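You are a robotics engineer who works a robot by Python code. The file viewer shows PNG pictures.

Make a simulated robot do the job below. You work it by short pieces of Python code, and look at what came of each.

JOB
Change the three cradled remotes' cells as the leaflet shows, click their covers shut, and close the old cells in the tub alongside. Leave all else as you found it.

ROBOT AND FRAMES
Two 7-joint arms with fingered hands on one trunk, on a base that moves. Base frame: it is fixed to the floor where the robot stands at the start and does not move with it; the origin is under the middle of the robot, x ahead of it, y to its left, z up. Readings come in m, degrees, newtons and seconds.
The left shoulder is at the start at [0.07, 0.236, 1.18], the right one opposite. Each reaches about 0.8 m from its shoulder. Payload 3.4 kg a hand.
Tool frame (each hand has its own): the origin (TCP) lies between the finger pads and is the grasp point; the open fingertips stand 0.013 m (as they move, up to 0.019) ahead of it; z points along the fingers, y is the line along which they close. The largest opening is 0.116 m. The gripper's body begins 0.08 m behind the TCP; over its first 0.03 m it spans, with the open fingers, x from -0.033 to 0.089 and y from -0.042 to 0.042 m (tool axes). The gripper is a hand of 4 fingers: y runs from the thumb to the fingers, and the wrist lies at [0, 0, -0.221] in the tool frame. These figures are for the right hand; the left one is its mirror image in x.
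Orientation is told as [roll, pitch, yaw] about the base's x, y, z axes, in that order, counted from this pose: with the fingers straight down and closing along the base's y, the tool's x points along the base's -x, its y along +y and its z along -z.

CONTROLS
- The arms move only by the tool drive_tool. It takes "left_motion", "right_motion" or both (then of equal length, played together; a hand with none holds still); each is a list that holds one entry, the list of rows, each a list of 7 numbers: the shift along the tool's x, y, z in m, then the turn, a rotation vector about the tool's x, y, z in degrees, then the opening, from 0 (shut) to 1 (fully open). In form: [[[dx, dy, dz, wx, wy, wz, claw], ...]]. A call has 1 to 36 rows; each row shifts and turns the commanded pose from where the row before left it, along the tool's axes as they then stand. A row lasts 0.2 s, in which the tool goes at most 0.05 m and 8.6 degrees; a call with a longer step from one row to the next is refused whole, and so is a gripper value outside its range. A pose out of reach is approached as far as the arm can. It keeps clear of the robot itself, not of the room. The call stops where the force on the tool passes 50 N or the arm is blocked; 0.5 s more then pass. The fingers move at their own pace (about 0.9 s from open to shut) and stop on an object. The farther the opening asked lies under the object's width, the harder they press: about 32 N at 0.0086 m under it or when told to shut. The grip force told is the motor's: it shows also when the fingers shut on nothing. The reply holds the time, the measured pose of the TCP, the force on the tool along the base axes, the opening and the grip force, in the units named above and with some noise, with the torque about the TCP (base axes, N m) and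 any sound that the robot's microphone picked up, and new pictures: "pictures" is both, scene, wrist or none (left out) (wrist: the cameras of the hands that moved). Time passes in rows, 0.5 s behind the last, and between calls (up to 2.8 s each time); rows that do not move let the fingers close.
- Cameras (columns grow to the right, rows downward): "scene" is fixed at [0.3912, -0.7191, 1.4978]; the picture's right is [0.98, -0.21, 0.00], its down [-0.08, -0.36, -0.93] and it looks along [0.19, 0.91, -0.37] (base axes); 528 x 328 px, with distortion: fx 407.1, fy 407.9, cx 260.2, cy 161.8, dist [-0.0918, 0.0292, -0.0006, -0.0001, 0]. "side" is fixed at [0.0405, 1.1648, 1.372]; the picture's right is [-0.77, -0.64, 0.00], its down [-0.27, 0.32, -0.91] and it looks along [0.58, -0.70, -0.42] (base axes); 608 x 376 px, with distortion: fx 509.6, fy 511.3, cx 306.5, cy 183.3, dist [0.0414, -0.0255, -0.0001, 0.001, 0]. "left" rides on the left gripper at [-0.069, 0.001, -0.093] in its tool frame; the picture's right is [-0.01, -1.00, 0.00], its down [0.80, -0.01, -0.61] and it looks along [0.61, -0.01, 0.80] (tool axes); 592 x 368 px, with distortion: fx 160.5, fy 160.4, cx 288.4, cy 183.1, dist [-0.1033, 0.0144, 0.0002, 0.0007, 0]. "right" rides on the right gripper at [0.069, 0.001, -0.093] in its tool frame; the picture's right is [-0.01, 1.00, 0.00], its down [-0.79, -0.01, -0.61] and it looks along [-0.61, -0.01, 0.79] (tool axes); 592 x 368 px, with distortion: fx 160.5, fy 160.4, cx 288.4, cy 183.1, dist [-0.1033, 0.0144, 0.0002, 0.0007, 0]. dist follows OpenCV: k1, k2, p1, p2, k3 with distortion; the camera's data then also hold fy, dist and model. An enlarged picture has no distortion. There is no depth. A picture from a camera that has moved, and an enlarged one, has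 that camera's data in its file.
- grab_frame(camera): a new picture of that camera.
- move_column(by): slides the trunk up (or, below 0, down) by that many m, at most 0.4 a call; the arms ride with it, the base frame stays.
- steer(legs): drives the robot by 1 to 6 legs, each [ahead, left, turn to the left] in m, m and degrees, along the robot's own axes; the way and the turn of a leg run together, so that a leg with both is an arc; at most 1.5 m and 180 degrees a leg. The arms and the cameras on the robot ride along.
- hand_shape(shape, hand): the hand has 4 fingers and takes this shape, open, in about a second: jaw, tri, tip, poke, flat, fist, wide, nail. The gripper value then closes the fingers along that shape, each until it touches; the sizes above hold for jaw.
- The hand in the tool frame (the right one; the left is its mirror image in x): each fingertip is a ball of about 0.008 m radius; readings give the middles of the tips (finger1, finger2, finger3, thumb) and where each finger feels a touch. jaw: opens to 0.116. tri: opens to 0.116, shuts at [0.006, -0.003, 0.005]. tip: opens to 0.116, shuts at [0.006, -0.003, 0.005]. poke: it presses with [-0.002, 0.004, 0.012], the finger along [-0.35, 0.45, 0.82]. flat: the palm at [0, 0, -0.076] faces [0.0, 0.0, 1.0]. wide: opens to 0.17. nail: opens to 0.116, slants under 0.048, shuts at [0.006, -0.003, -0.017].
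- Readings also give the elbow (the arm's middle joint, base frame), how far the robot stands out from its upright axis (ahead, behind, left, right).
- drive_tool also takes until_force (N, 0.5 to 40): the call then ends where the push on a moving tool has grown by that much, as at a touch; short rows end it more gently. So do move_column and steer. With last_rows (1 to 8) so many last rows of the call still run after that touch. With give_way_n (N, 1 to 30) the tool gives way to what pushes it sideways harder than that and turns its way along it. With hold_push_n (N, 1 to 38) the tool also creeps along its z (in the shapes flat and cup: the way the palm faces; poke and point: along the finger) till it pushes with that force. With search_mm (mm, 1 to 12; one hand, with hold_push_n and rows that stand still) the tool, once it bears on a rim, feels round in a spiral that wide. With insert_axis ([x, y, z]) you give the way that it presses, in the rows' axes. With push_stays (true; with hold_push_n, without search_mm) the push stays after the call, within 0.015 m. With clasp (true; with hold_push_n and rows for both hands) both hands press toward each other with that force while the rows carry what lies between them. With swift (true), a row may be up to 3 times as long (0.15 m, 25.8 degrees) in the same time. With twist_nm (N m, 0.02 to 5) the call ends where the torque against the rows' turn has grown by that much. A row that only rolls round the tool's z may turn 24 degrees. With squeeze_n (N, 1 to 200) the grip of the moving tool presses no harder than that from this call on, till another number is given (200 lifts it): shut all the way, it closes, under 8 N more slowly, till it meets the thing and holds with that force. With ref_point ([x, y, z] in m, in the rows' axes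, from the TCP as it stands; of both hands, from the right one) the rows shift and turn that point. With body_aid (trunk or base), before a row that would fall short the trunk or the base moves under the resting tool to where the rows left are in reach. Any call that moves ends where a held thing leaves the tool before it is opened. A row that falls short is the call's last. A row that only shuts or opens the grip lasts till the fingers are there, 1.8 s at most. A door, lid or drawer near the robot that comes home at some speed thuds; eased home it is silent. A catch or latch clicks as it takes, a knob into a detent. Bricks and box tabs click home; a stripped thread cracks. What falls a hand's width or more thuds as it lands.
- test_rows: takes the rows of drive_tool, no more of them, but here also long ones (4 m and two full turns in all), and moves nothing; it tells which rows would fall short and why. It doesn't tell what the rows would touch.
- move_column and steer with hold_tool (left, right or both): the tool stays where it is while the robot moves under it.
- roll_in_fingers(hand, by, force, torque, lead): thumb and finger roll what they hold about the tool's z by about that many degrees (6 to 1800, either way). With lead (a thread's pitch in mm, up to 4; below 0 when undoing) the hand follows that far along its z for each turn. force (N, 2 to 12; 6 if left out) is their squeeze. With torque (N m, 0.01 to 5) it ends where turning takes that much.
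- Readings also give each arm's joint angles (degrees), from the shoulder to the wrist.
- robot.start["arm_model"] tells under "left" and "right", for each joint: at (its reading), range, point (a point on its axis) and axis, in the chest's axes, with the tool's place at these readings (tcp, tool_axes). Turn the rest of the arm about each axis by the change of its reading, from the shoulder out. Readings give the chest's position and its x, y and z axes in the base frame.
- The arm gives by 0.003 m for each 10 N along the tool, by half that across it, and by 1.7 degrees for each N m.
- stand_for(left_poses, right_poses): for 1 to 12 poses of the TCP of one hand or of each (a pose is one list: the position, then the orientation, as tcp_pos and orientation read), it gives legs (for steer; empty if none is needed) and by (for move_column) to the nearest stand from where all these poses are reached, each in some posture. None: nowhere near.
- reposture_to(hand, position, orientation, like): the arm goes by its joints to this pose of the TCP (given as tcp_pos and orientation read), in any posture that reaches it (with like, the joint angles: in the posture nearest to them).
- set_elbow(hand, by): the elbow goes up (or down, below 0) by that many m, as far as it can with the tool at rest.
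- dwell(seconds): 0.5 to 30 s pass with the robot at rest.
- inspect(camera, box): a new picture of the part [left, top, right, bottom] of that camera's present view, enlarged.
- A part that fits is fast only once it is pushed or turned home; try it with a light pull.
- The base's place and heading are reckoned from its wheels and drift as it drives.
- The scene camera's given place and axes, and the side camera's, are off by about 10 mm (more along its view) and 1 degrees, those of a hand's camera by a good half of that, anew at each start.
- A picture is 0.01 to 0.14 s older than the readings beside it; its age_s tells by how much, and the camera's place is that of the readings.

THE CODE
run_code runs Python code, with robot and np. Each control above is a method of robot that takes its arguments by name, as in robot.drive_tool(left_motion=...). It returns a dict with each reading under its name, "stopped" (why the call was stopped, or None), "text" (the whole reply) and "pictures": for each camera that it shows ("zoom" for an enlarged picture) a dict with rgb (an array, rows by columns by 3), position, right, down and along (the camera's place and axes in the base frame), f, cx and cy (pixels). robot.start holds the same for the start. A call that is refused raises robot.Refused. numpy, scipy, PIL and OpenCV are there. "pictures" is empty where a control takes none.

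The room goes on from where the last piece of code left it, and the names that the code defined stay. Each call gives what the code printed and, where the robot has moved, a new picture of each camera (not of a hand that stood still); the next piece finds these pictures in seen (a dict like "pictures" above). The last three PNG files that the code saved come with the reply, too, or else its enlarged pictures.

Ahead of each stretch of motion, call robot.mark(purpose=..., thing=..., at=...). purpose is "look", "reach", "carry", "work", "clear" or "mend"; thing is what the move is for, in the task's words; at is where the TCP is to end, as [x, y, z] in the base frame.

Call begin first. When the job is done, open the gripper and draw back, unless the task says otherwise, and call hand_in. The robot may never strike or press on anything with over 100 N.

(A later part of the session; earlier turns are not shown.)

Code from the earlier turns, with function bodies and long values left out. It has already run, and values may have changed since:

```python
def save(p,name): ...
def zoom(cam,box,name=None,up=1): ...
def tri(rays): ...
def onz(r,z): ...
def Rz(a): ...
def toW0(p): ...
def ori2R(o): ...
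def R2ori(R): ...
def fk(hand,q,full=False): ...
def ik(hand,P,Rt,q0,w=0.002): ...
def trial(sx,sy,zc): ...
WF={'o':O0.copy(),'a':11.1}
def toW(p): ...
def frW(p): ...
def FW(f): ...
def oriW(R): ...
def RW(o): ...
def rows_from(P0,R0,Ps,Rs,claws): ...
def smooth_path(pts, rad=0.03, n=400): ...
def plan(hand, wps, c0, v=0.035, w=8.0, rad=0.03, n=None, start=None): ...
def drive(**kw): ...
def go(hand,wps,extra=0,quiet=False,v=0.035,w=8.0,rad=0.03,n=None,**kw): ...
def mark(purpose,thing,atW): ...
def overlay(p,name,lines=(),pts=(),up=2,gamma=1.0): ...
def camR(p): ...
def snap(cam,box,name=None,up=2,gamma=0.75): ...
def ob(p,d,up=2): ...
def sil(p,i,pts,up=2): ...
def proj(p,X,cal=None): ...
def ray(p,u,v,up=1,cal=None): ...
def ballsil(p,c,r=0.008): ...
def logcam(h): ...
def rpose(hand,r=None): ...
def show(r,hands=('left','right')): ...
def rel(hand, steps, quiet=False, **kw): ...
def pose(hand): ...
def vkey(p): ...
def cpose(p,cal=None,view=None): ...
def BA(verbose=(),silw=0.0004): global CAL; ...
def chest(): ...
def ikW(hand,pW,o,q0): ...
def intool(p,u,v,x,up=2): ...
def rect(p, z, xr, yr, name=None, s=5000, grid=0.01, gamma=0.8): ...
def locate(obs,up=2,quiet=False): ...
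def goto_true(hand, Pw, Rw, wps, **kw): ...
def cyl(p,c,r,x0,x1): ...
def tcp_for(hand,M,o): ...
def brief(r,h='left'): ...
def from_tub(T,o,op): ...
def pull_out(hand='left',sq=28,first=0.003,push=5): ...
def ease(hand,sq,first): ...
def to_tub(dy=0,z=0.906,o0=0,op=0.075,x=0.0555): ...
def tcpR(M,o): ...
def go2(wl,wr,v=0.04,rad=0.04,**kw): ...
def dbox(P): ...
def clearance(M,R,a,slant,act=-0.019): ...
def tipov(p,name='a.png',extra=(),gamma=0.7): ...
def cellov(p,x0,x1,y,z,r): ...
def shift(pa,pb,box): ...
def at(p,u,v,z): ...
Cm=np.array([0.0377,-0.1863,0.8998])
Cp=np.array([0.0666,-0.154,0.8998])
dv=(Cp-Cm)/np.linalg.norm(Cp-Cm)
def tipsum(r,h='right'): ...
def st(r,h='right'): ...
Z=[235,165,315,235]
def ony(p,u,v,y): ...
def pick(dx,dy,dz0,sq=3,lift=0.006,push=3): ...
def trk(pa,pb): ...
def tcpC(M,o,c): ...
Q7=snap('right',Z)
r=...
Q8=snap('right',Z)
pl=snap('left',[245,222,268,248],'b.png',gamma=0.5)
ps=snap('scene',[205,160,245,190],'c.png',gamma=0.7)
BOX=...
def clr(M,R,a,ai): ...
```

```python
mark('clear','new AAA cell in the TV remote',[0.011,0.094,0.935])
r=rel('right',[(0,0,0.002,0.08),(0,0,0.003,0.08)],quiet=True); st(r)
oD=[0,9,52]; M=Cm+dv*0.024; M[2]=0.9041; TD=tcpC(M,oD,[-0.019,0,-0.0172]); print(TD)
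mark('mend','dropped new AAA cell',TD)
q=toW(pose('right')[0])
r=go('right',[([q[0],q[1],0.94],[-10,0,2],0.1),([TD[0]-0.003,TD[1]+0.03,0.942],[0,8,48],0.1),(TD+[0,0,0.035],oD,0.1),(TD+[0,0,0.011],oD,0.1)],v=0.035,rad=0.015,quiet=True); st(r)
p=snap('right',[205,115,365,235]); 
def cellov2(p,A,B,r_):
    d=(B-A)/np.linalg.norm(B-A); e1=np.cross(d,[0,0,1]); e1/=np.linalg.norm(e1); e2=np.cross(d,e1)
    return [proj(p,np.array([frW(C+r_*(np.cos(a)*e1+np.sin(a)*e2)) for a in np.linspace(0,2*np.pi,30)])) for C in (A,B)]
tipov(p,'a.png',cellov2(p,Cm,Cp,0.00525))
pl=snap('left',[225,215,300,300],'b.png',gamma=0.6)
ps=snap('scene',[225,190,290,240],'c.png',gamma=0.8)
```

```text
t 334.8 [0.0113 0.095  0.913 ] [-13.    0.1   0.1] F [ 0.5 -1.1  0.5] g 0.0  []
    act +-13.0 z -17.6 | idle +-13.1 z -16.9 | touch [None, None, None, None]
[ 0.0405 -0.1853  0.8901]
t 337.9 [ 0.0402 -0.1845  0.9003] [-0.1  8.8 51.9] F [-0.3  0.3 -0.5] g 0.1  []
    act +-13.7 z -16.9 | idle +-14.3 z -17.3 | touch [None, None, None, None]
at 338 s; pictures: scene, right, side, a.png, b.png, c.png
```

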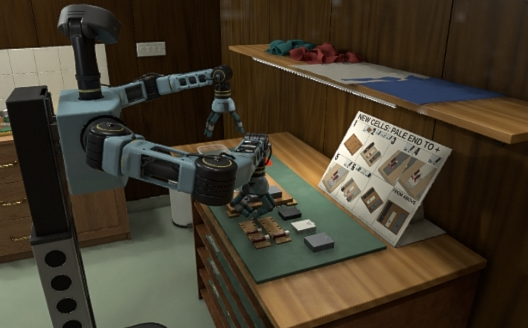

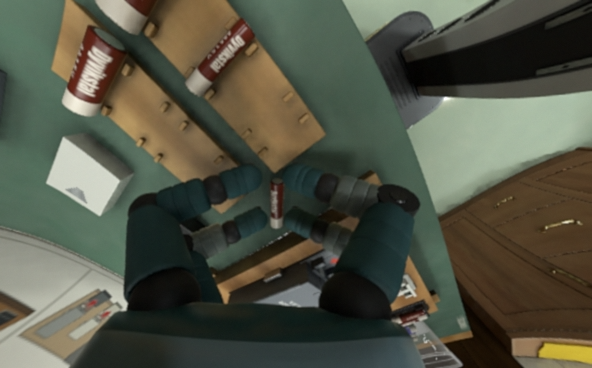

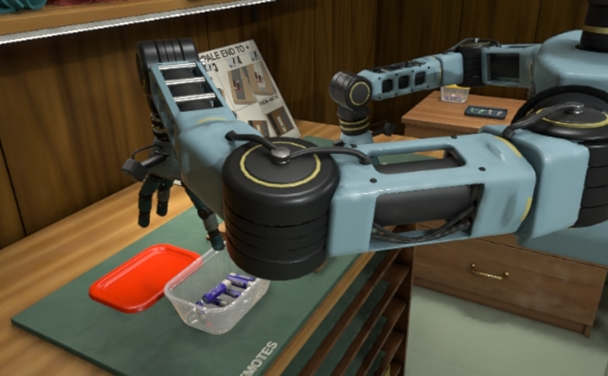

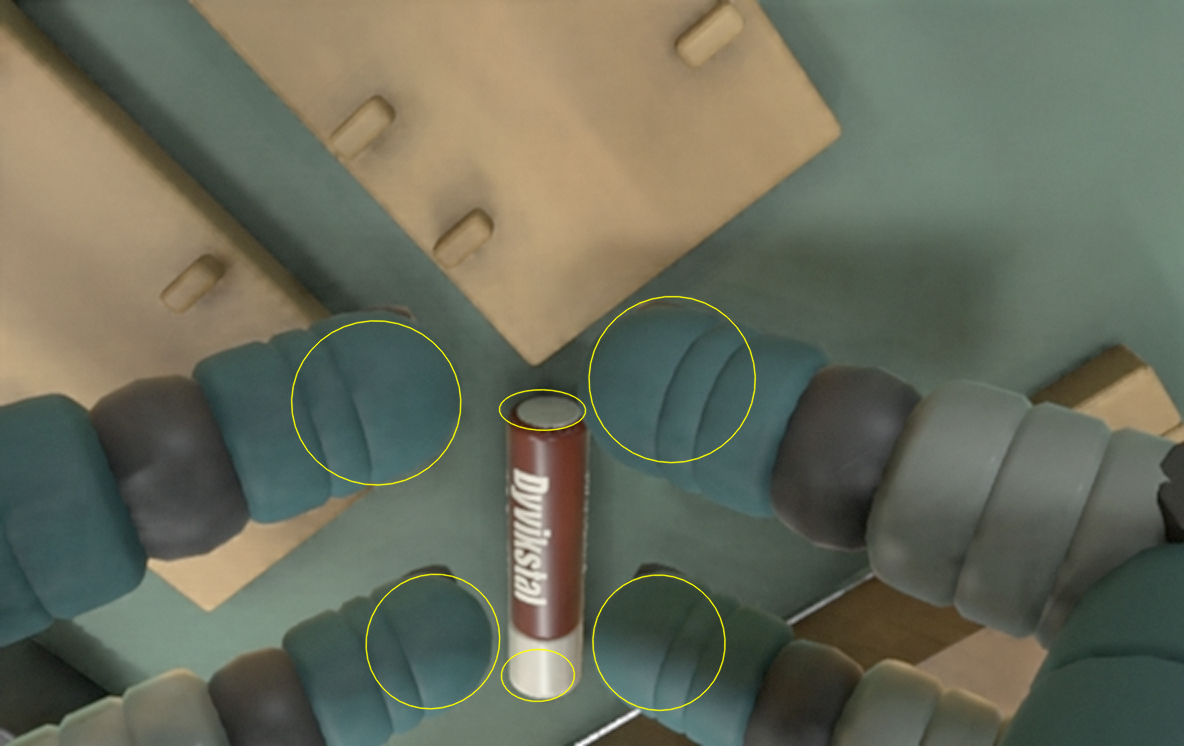

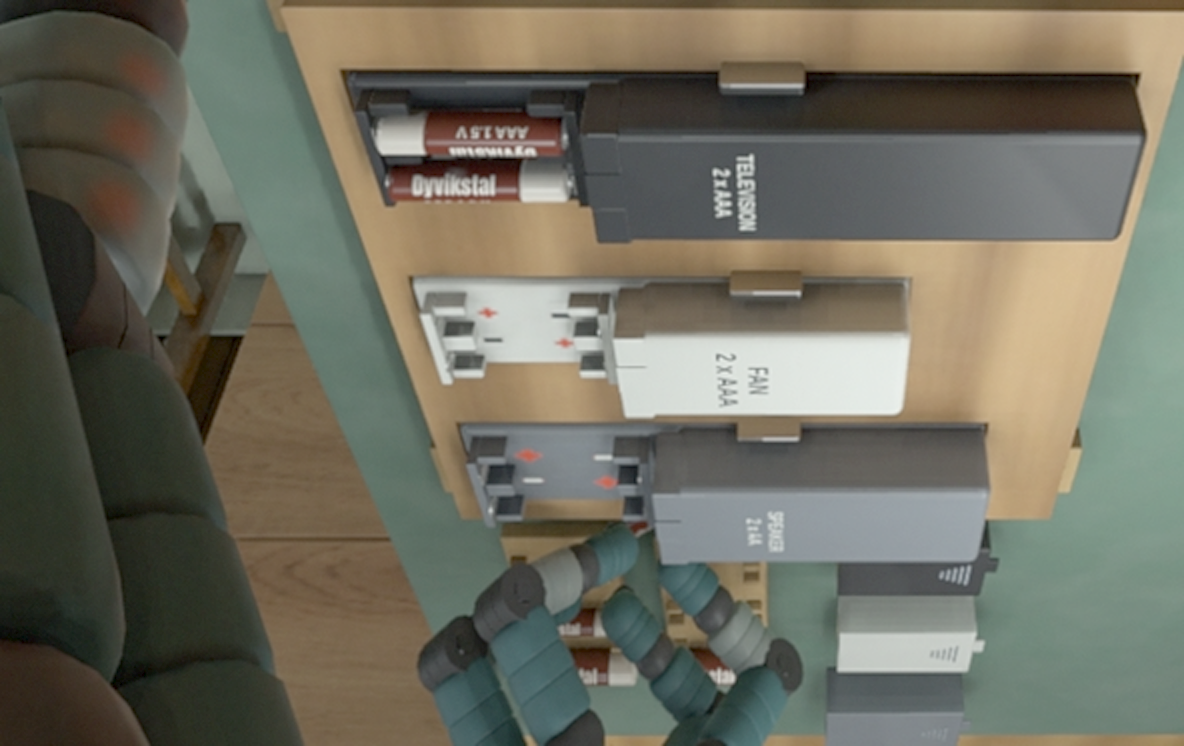

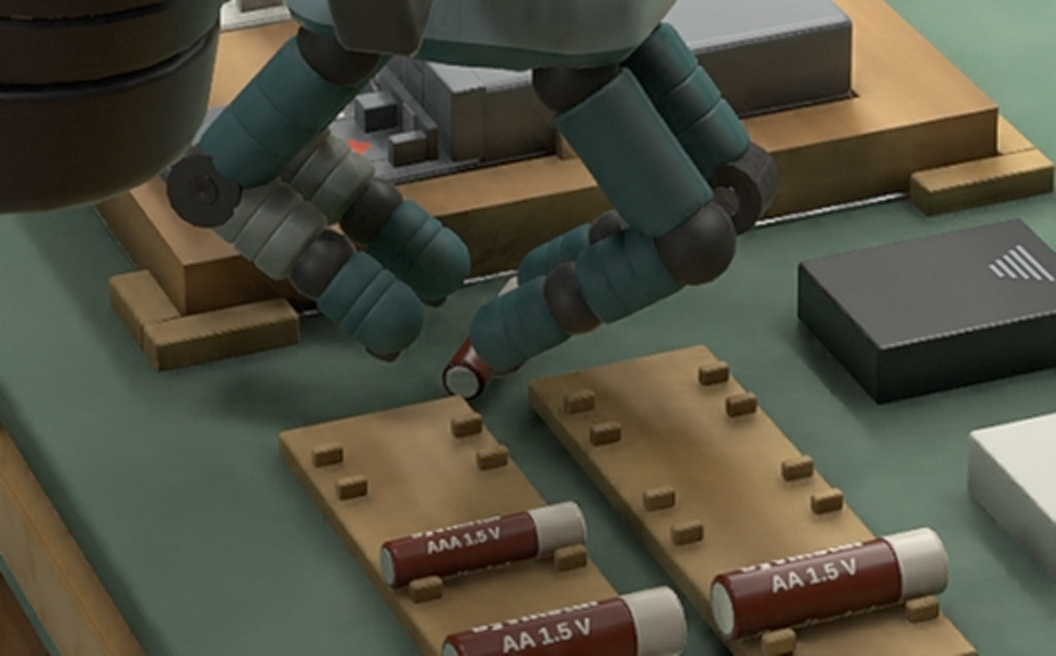

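```python
A=at(p,549,410,0.8998); B=at(p,545,675,0.8998); d_=(B-A)/np.linalg.norm(B-A); print(A,B,np.degrees(np.arctan2(d_[1],d_[0])))
M=A+d_*0.0235; M[2]=0.9041; Tn=tcpC(M,oD,[-0.019,0,-0.0172]); T=toW(p['P']); print(Tn-T)
Q1,Tp=pick(Tn[0]-T[0],Tn[1]-T[1],0.009)
mark('carry','new AAA cell to the fan remote',[0.012,-0.0104,0.922])
r=rel('right',[(0,0,0.006)],quiet=True); st(r); Q2=snap('right',Z); 
trk(Q1,Q2); tipov(Q2,'a.png')
ps=snap('scene',[225,190,290,240],'c.png',gamma=0.8)
```

```text
[ 0.0372 -0.1856  0.8998] [ 0.0659 -0.1532  0.8998] 48.465398020123516
[ 0.0001 -0.0007 -0.0102]
t 340.0 [ 0.0397 -0.1861  0.8869] [ 0.5  8.3 52.1] F [-0.2 -2.   1.9] g 0.0 stopped in row 7 (right hand): the force on the tool changed []
    act +-13.8 z -17.1 | idle +-13.4 z -17.3 | touch [None, [44.2, -28.8], None, None]
t 345.5 [ 0.0413 -0.1859  0.8873] [ 0.4  8.5 52.3] F [3.1 0.  2.5] g 3.1  []
    act +-10.1 z -17.6 | idle +-8.3 z -18.8 | touch [None, [5.6, -15.5], [-4.8, -15.6], [-8.6, -8.8]]
t 346.4 [ 0.0403 -0.1848  0.8928] [ 0.3  8.6 52.1] F [-0.7 -0.3  0.2] g 0.2  []
    act +-8.9 z -18.0 | idle +-7.1 z -18.9 | touch [None, [5.0, -9.2], [-5.2, -9.5], None]
   cell shift px end [  6.52 -37.3    0.7 ] label [  19.69 -117.23    0.68]
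at 346 s; pictures: scene, right, side, a.png, c.png
```

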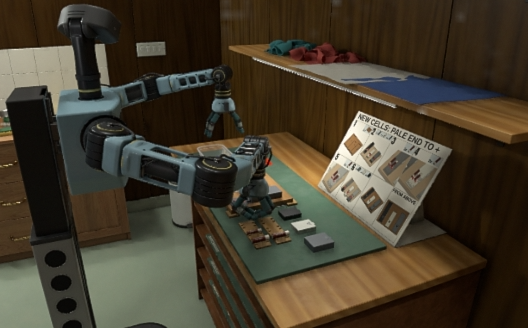

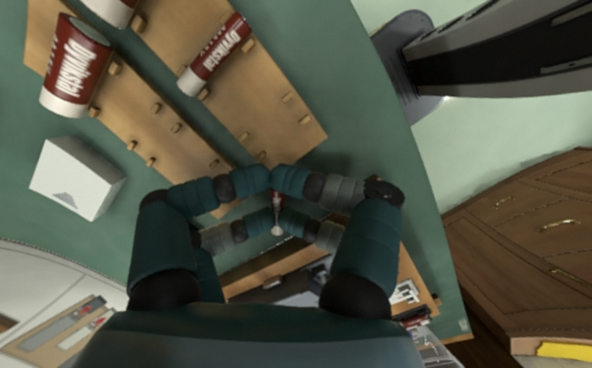

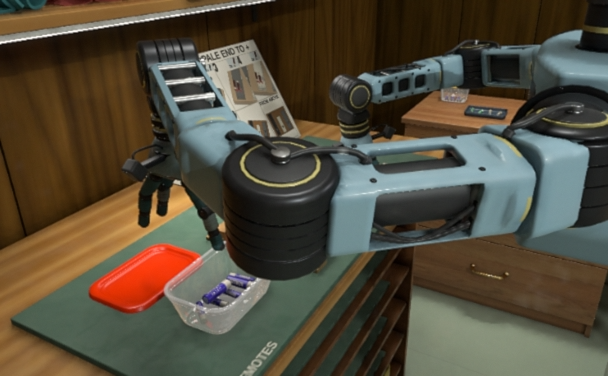

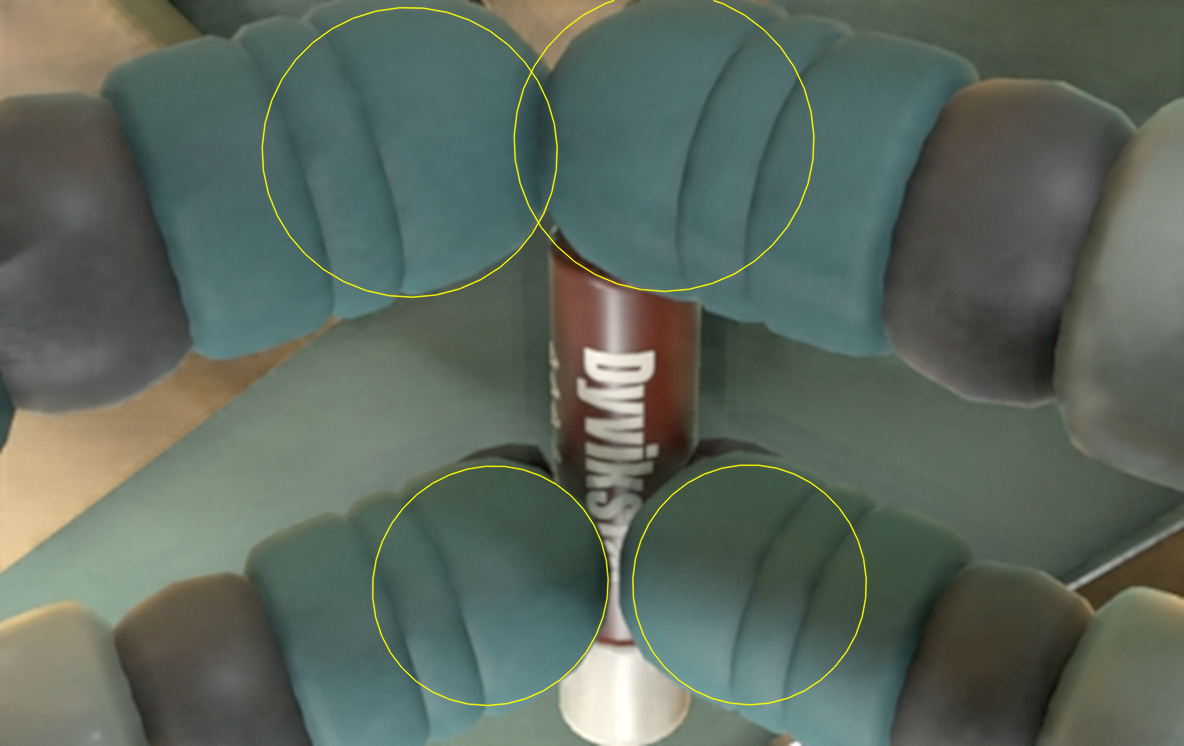

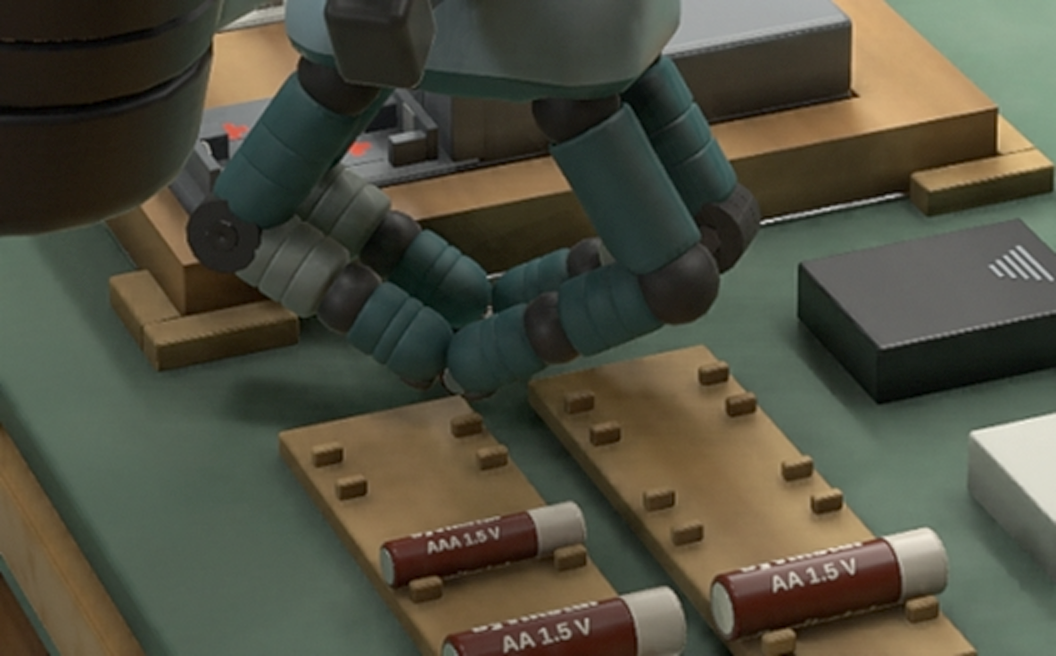

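```python
BOX=[((-0.0104,0.199),(-0.1355,0.134),(0.89,0.914)),((-0.02,0.0175),(-0.146,-0.135),(0.89,0.902)),((-0.0073,0.0359),(-0.33,-0.1903),(0.89,0.9005)),((0.0526,0.0953),(-0.33,-0.1903),(0.89,0.9005)),((0.0,0.063),(-0.117,-0.064),(0.89,0.9252))]
for x in (-0.005,0.028,0.055,0.088):
    for y in (-0.2085,-0.2231): BOX.append(((x,x+0.006),(y-0.0016,y+0.0016),(0.89,0.904)))
ps2=snap('scene',[238,202,288,236],'c.png',gamma=0.8); p=snap('right',[205,115,365,235],'a.png',gamma=0.7)
res=[]
for yw in (49,52,55,58,61):
 for sh in (-0.004,-0.002,0,0.002):
  for pitch in (11,13,15):
    R=Rz(WF['a']).T@RW([0,pitch,yw]); M=Cm+dv*(0.022+sh); M[2]=0.8945+0.0091*np.cos(np.radians(pitch))+0.002*np.sin(np.radians(pitch))
    c=np.array([clr(M,R,a,ai) for a,ai in ((0.0137,0.0137),(0.011,0.0105),(0.011,0.007))]).min(0)*1e3
    res.append((min(c[0]-1,c[1:].min()),yw,sh,pitch,c.round(1).tolist()))
for pt in (11,13,15):
    for x in sorted([x for x in res if x[3]==pt],reverse=True)[:5]: print(x)
```

```text
(np.float64(0.8691238335556406), 61, 0.002, 11, [3.0, 6.5, 0.9, 2.2])
(np.float64(0.8691238335556406), 61, 0, 11, [4.0, 5.3, 0.9, 1.6])
(np.float64(0.7411127387136176), 58, 0.002, 11, [1.7, 5.7, 0.9, 1.2])
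(np.float64(0.6983637669857184), 61, -0.002, 11, [5.1, 4.1, 0.9, 0.7])
(np.float64(0.0), 58, 0, 11, [2.7, 4.6, 0.9, 0.0])
(np.float64(1.9510209882557061), 61, 0, 13, [3.5, 5.4, 2.1, 2.0])
(np.float64(1.4785681271596682), 61, -0.002, 13, [4.6, 4.1, 2.1, 1.5])
(np.float64(1.4470781089981264), 61, 0.002, 13, [2.4, 6.6, 2.1, 3.1])
(np.float64(1.1323829642153407), 61, -0.004, 13, [5.5, 2.9, 2.0, 1.1])
(np.float64(0.5542590584391276), 58, -0.002, 13, [3.3, 3.4, 2.1, 0.6])
(np.float64(2.34837627532244), 61, -0.002, 15, [4.0, 4.2, 2.9, 2.3])
(np.float64(1.9679526637863671), 61, 0, 15, [3.0, 5.5, 2.8, 2.7])
(np.float64(1.4224825636034228), 61, -0.004, 15, [4.9, 2.9, 2.9, 1.4])
(np.float64(1.0297731699522037), 58, -0.002, 15, [2.7, 3.5, 3.3, 1.0])
(np.float64(0.9268682432842659), 61, 0.002, 15, [1.9, 6.7, 3.3, 3.8])
at 346 s; pictures: c.png, a.png
```

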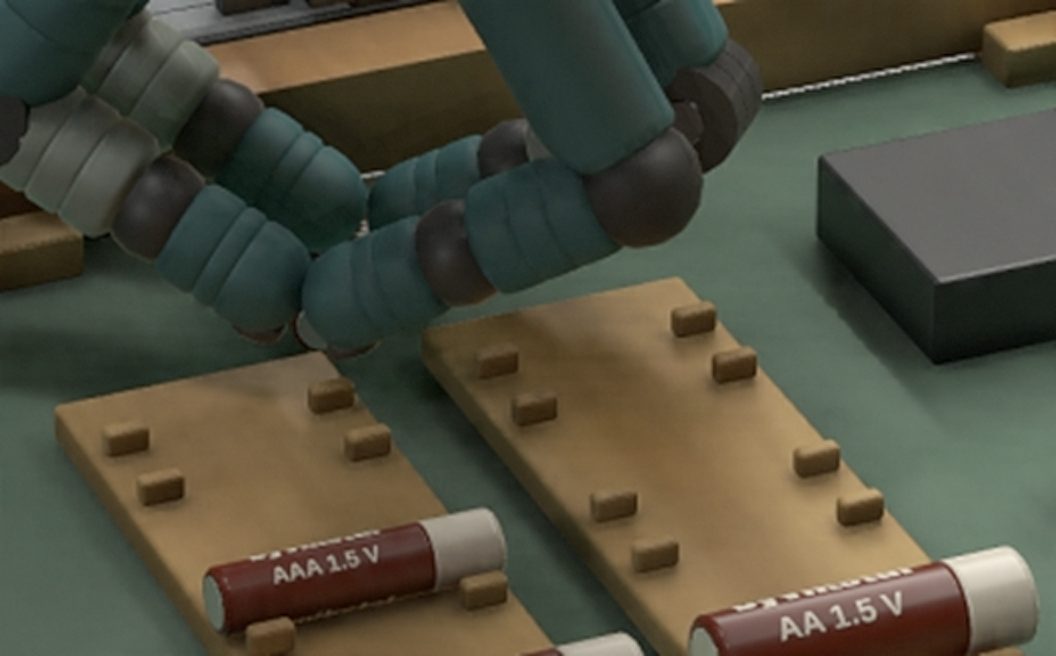

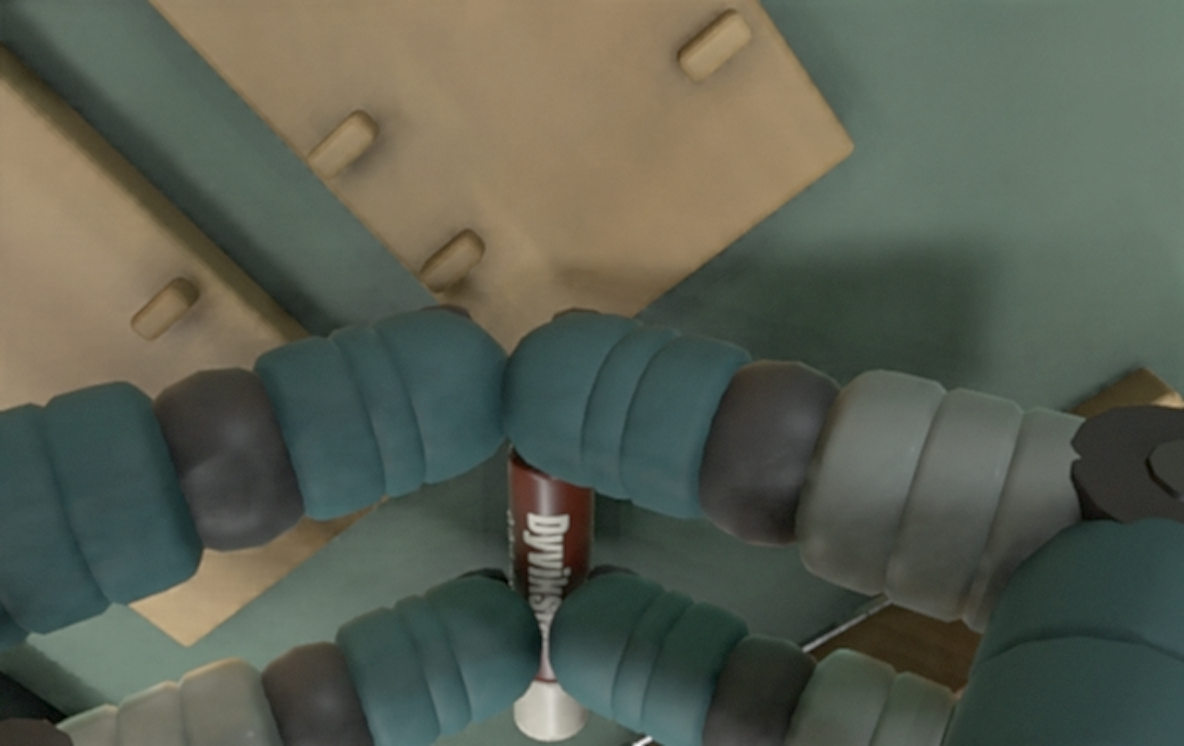

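```python
oD=[0,13,58]; M=A+d_*0.023; M[2]=0.9050; Tn=tcpC(M,oD,[-0.019,0,-0.0172]); print(Tn)
mark('mend','dropped new AAA cell',Tn-[0,0,0.004])
r=go('right',[(toW(pose('right')[0])+[0,0,0.0005],[0,9.5,53],0.1),(Tn,oD,0.1)],v=0.01,w=3,rad=0.001,quiet=True,squeeze_n=4); st(r)
q=toW(pose('right')[0])
r=rel('right',[(Tn[0]-q[0],Tn[1]-q[1],-0.002),(0,0,-0.002),(0,0,-0.002),(0,0,-0.002),(0,0,-0.002)],quiet=True,until_force=5); st(r); print(r['right_touch'])
p=snap('right',Z); tipov(p,'a.png')
ps2=snap('scene',[238,202,288,236],'c.png',gamma=0.8)
```

```text
[ 0.0406 -0.1874  0.8925]
t 347.8 [ 0.0403 -0.1871  0.8925] [-0.2 13.2 57.8] F [ 0.   0.  -0.7] g 0.2  []
    act +-13.5 z -17.9 | idle +-13.7 z -17.4 | touch [None, None, None, None]
t 349.4 [ 0.04   -0.1886  0.8891] [-0.2 13.1 57.8] F [-0.1 -0.6  3.6] g 0.1 stopped in row 5 (right hand): the force on the tool changed []
    act +-12.6 z -18.7 | idle +-13.7 z -17.4 | touch [None, [9.0, -8.9], [-10.5, -8.9], None]
[None, [-0.0227, 0.009, -0.0089], [-0.0229, -0.0105, -0.0089], None]
at 349 s; pictures: scene, right, side, a.png, c.png
```

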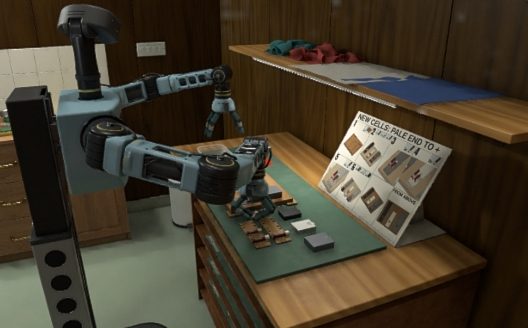

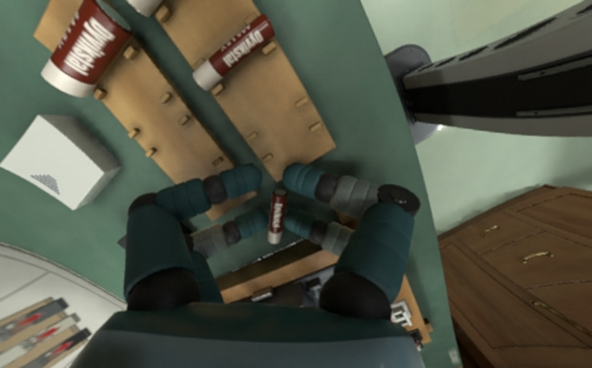

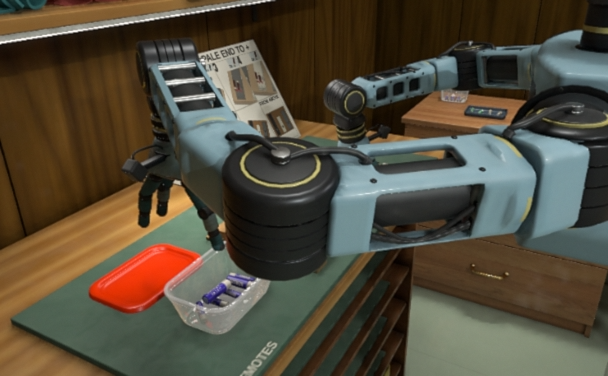

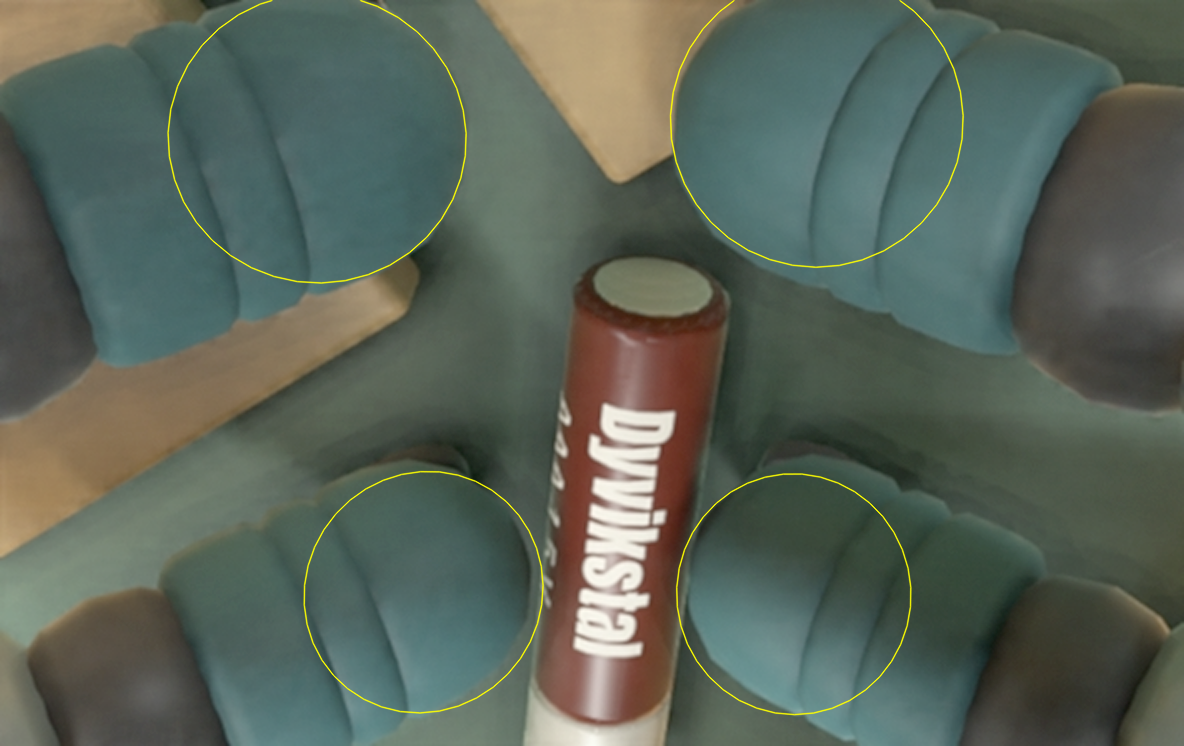

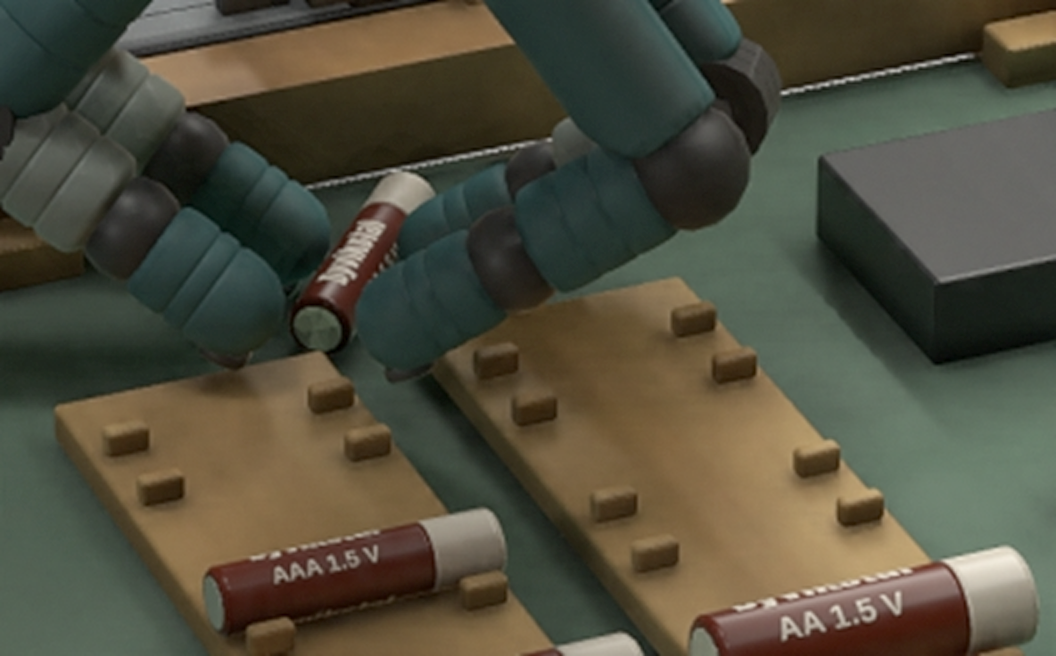

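```python
r=rel('right',[(0,0,0,0),(0,0,0,0)],quiet=True,squeeze_n=3,hold_push_n=3); st(r); Q1=snap('right',Z)
mark('carry','new AAA cell to the fan remote',[0.012,-0.0104,0.922])
r=rel('right',[(0,0,0.006)],quiet=True); st(r); Q2=snap('right',Z); 
def trk(pa,pb): 
    b=shift(pa,pb,(570,400,690,640)); print('   label shift',np.round(b,2))
trk(Q1,Q2); tipov(Q2,'a.png')
ps2=snap('scene',[238,202,288,236],'c.png',gamma=0.8)
```

```text
t 350.3 [ 0.0409 -0.1878  0.8886] [-0.2 13.1 57.8] F [ 0.  -0.3  1.1] g 3.0  []
    act +-11.3 z -18.2 | idle +-6.9 z -18.0 | touch [None, [5.1, -14.3], [-4.9, -13.9], None]
t 351.0 [ 0.0409 -0.1879  0.8952] [-0.2 13.2 57.8] F [0.1 0.5 0.1] g 3.0  []
    act +-8.4 z -18.8 | idle +-6.7 z -18.7 | touch [None, None, None, None]
   label shift [ 264.13 -287.28    0.67]
at 351 s; pictures: scene, right, side, a.png, c.png
```

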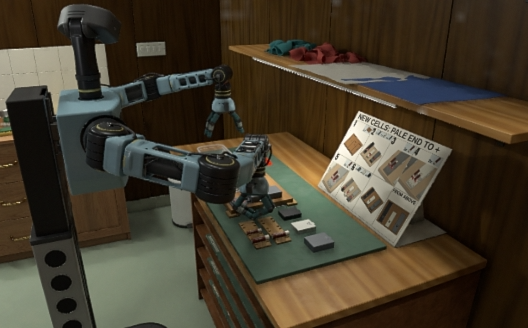

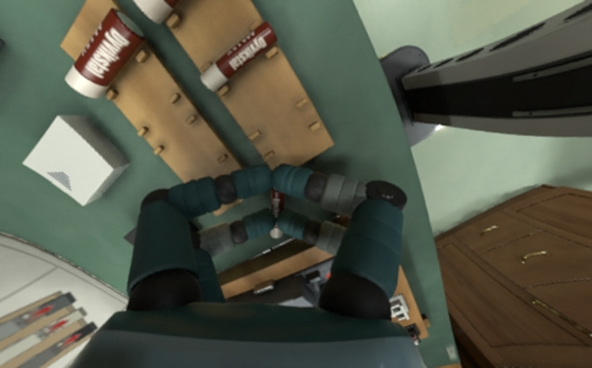

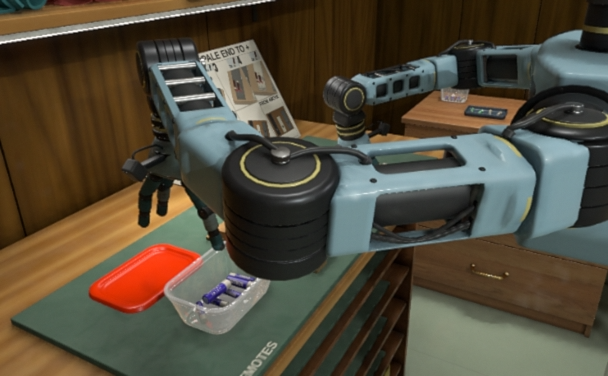

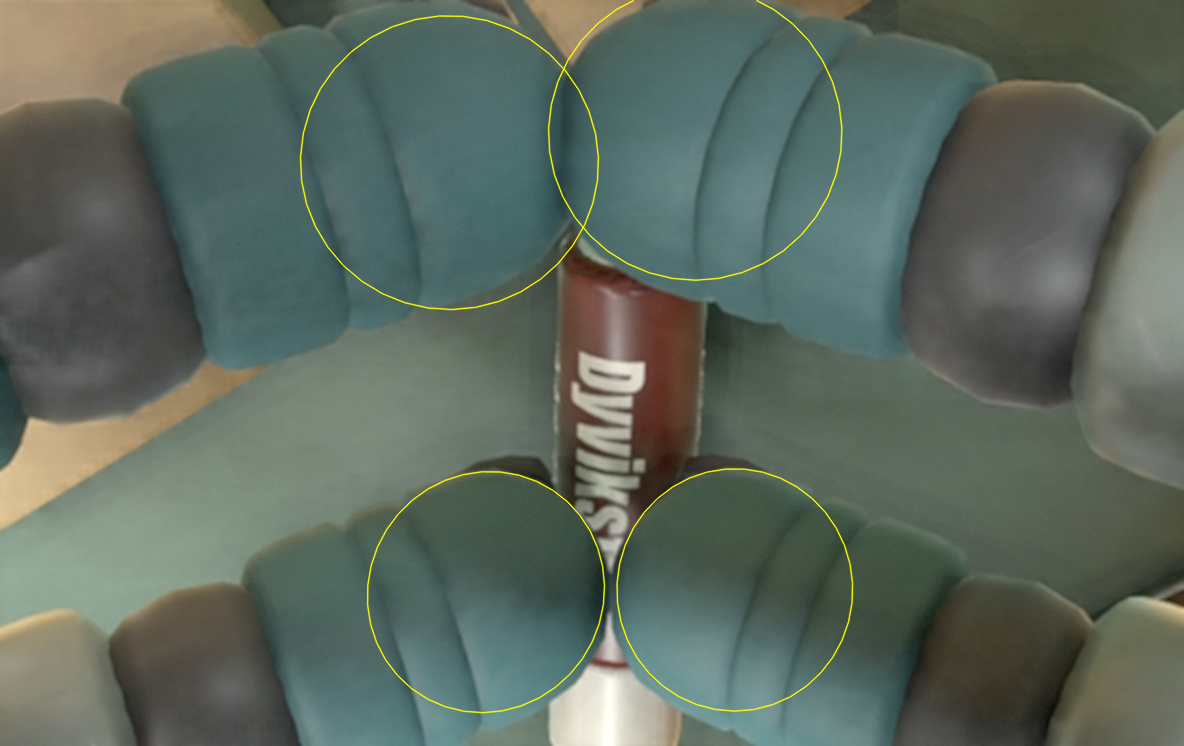

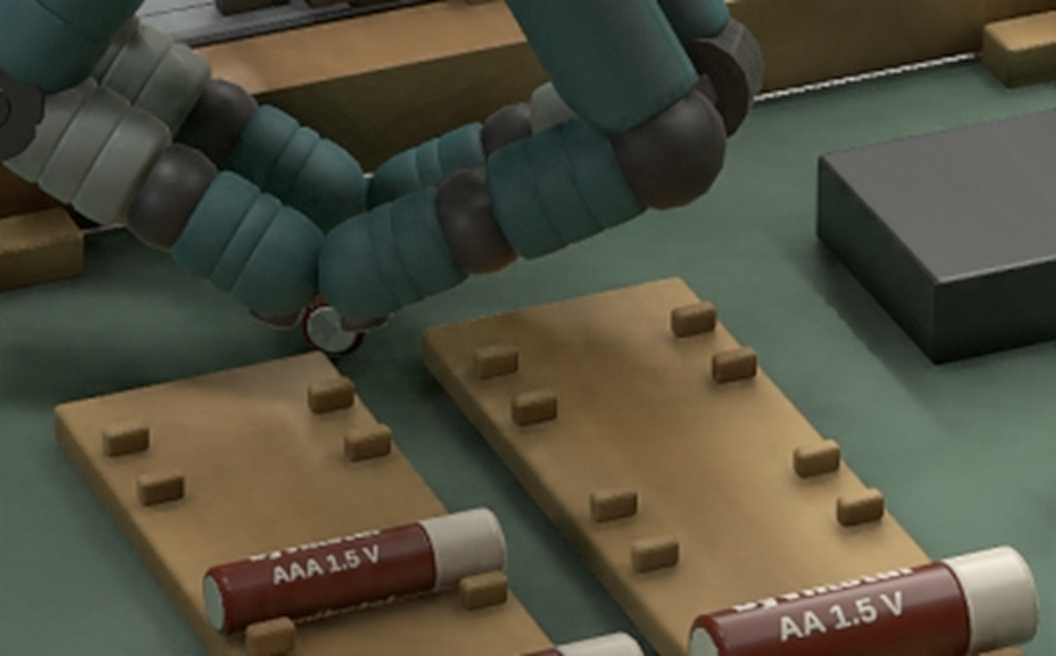

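```python
mark('mend','dropped new AAA cell',[0.0405,-0.188,0.889])
r=rel('right',[(0,0,0,0.1),(0,0,-0.002,0.1),(0,0,-0.002),(0,0,-0.002),(0,0,-0.002),(0,0,-0.002)],quiet=True,until_force=4,squeeze_n=16); st(r)
r=rel('right',[(0,0,0,0),(0,0,0,0),(0,0,0,0)],quiet=True,squeeze_n=16,hold_push_n=3); st(r); Q1=snap('right',Z)
tipov(Q1,'a.png')
ps2=snap('scene',[238,202,288,236],'c.png',gamma=0.8)
```

```text
t 353.4 [ 0.0403 -0.1877  0.8893] [-0.1 13.1 57.8] F [-0.4 -0.6  3. ] g 0.0 stopped in row 6 (right hand): the force on the tool changed []
    act +-14.0 z -17.8 | idle +-14.0 z -16.4 | touch [None, [11.1, -9.2], [-11.2, -8.9], None]
t 354.8 [ 0.041  -0.187   0.8899] [-0.2 13.1 57.8] F [-0.8 -1.   4. ] g 12.1  []
    act +-8.5 z -18.4 | idle +-5.4 z -20.3 | touch [None, [4.0, -14.4], [-4.4, -14.6], None]
at 355 s; pictures: scene, right, side, a.png, c.png
```

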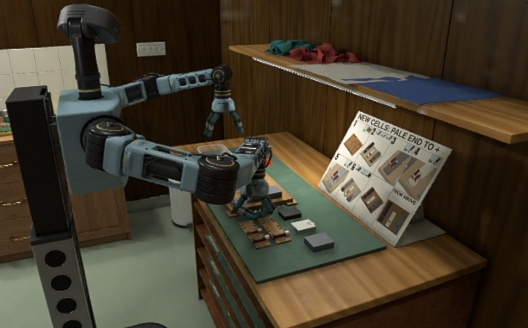

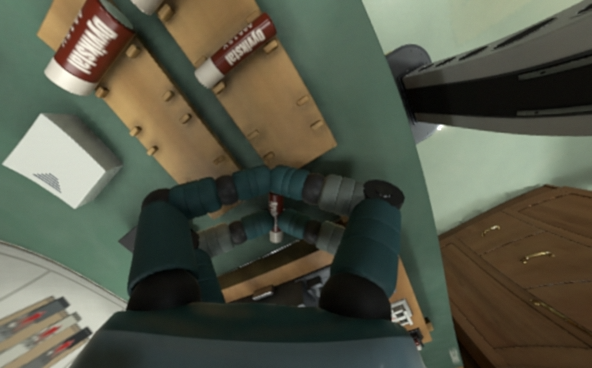

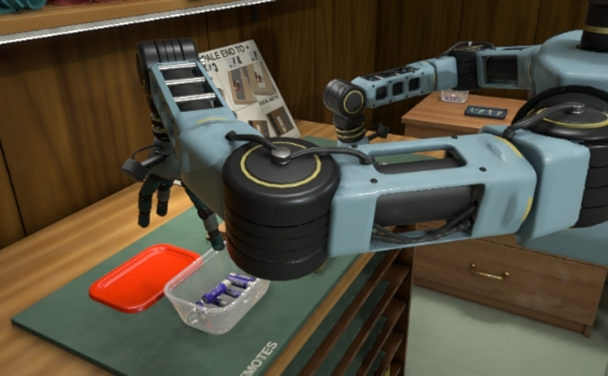

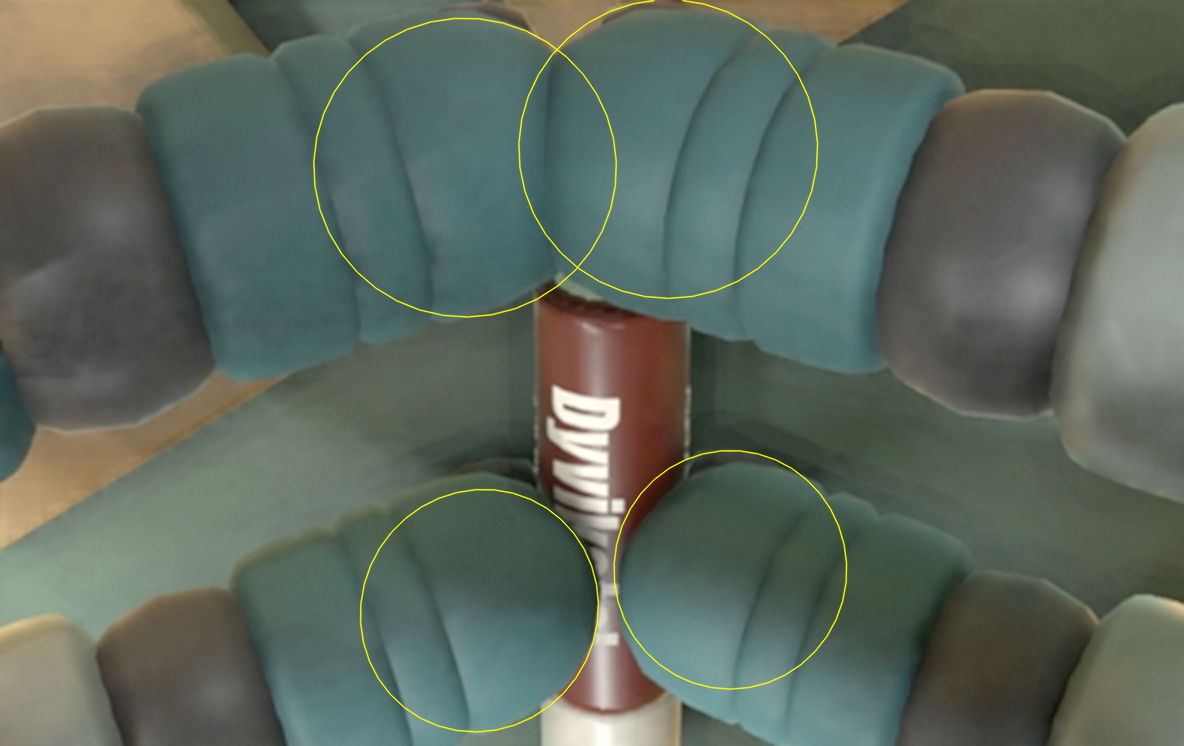

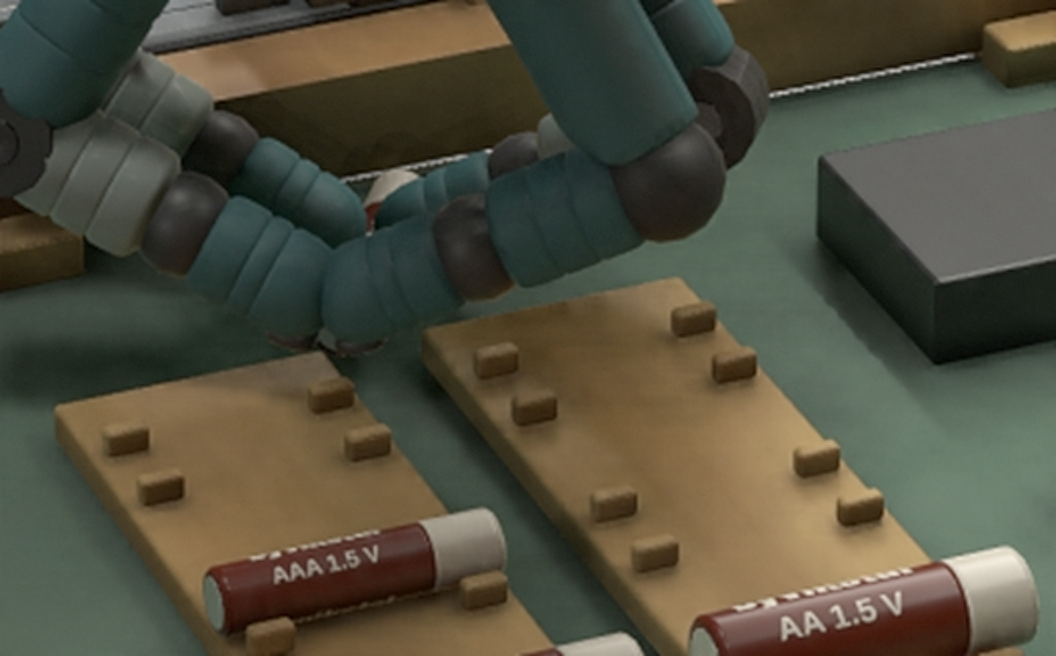

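```python
r=rel('right',[(0,0,0.0004)]*5,quiet=True,squeeze_n=20); st(r); Q2=snap('right',Z); trk(Q1,Q2)
if r['right_grasp_force']>16:
    mark('carry','new AAA cell to the fan remote',[0.012,-0.0104,0.922])
    r=rel('right',[(0,0,0.001),(0,0,0.002),(0,0,0.003)],quiet=True); st(r); Q3=snap('right',Z); trk(Q2,Q3)
p=snap('right',Z); tipov(p,'a.png')
ps2=snap('scene',[238,202,288,236],'c.png',gamma=0.8)
```

```text
t 356.0 [ 0.0414 -0.1874  0.8902] [-0.1 13.2 57.8] F [-0.1 -0.3  1.3] g 12.5  []
    act +-8.5 z -19.4 | idle +-5.4 z -20.3 | touch [None, [4.4, -13.7], [-4.2, -12.7], None]
   label shift [-4.1  -4.87  0.94]
at 356 s; pictures: scene, side, a.png, c.png
```

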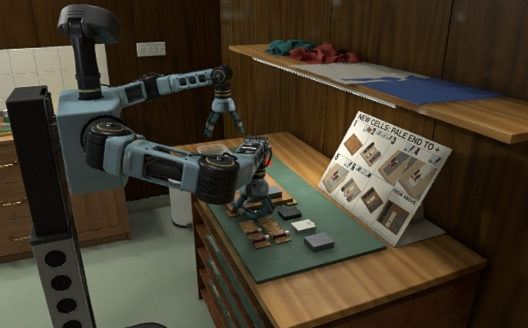

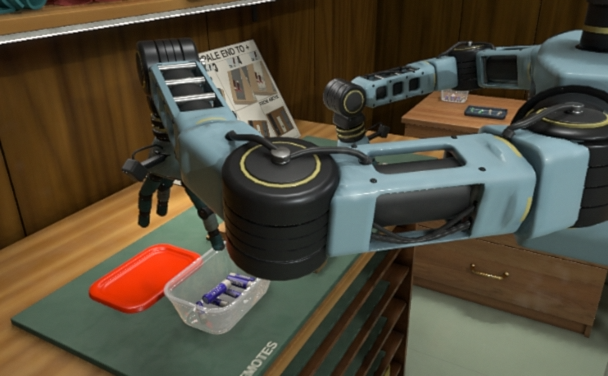

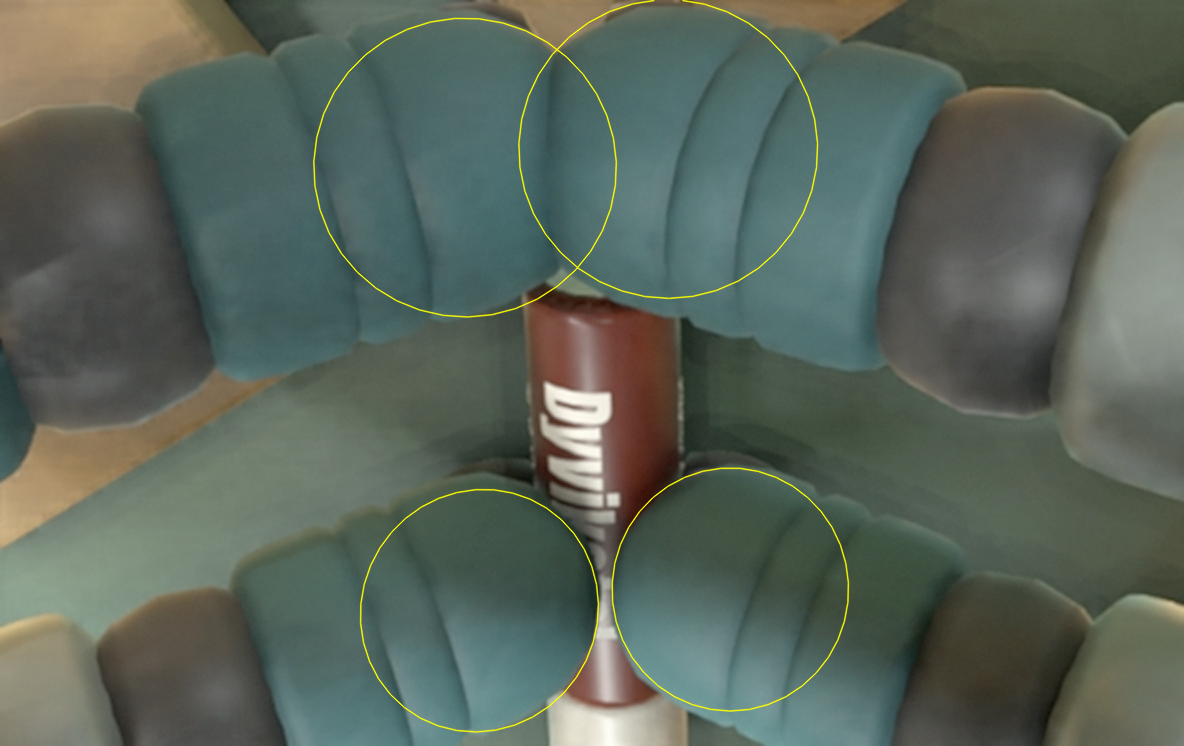

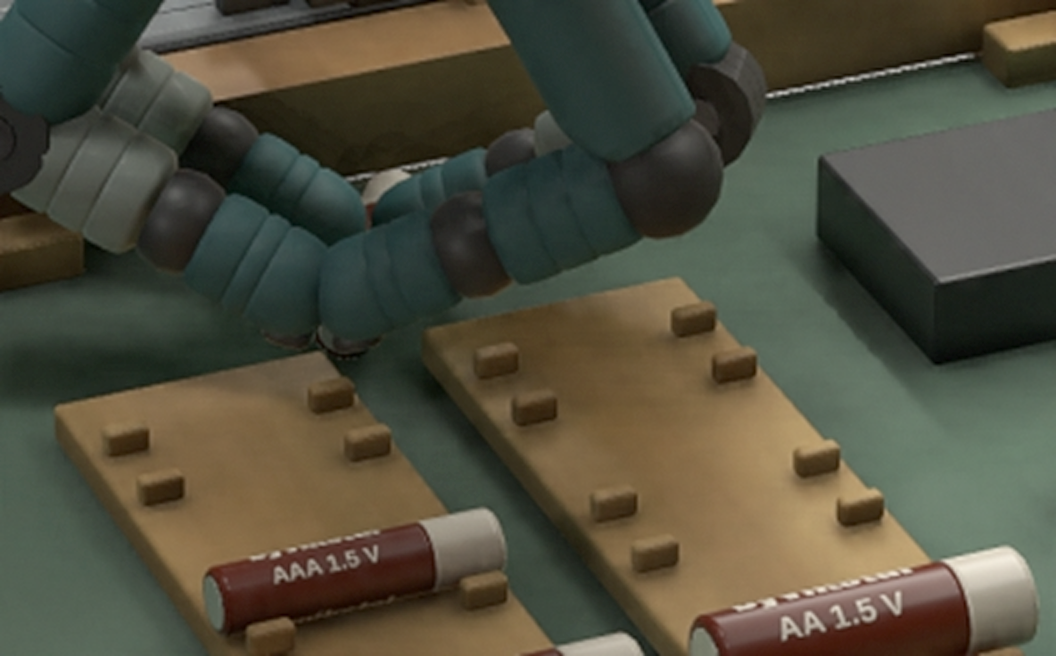

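```python
Q2=snap('right',Z)
def trk(pa,pb): 
    b=shift(pa,pb,(540,360,650,470)); print('   label shift',np.round(b,2))
r=rel('right',[(0,0,0.0004)]*4,quiet=True); st(r); Q3=snap('right',Z); trk(Q2,Q3)
tipov(Q3,'a.png')
ps2=snap('scene',[238,202,288,236],'c.png',gamma=0.8)
```

```text
t 357.7 [ 0.0411 -0.1881  0.8916] [-0.1 13.2 57.8] F [ 0.6 -0.   1.3] g 18.8  []
    act +-7.2 z -19.1 | idle +-5.3 z -20.0 | touch [None, [3.4, -12.0], [-6.0, -11.1], None]
   label shift [ -1.34 -10.3    0.96]
at 358 s; pictures: scene, side, a.png, c.png
```

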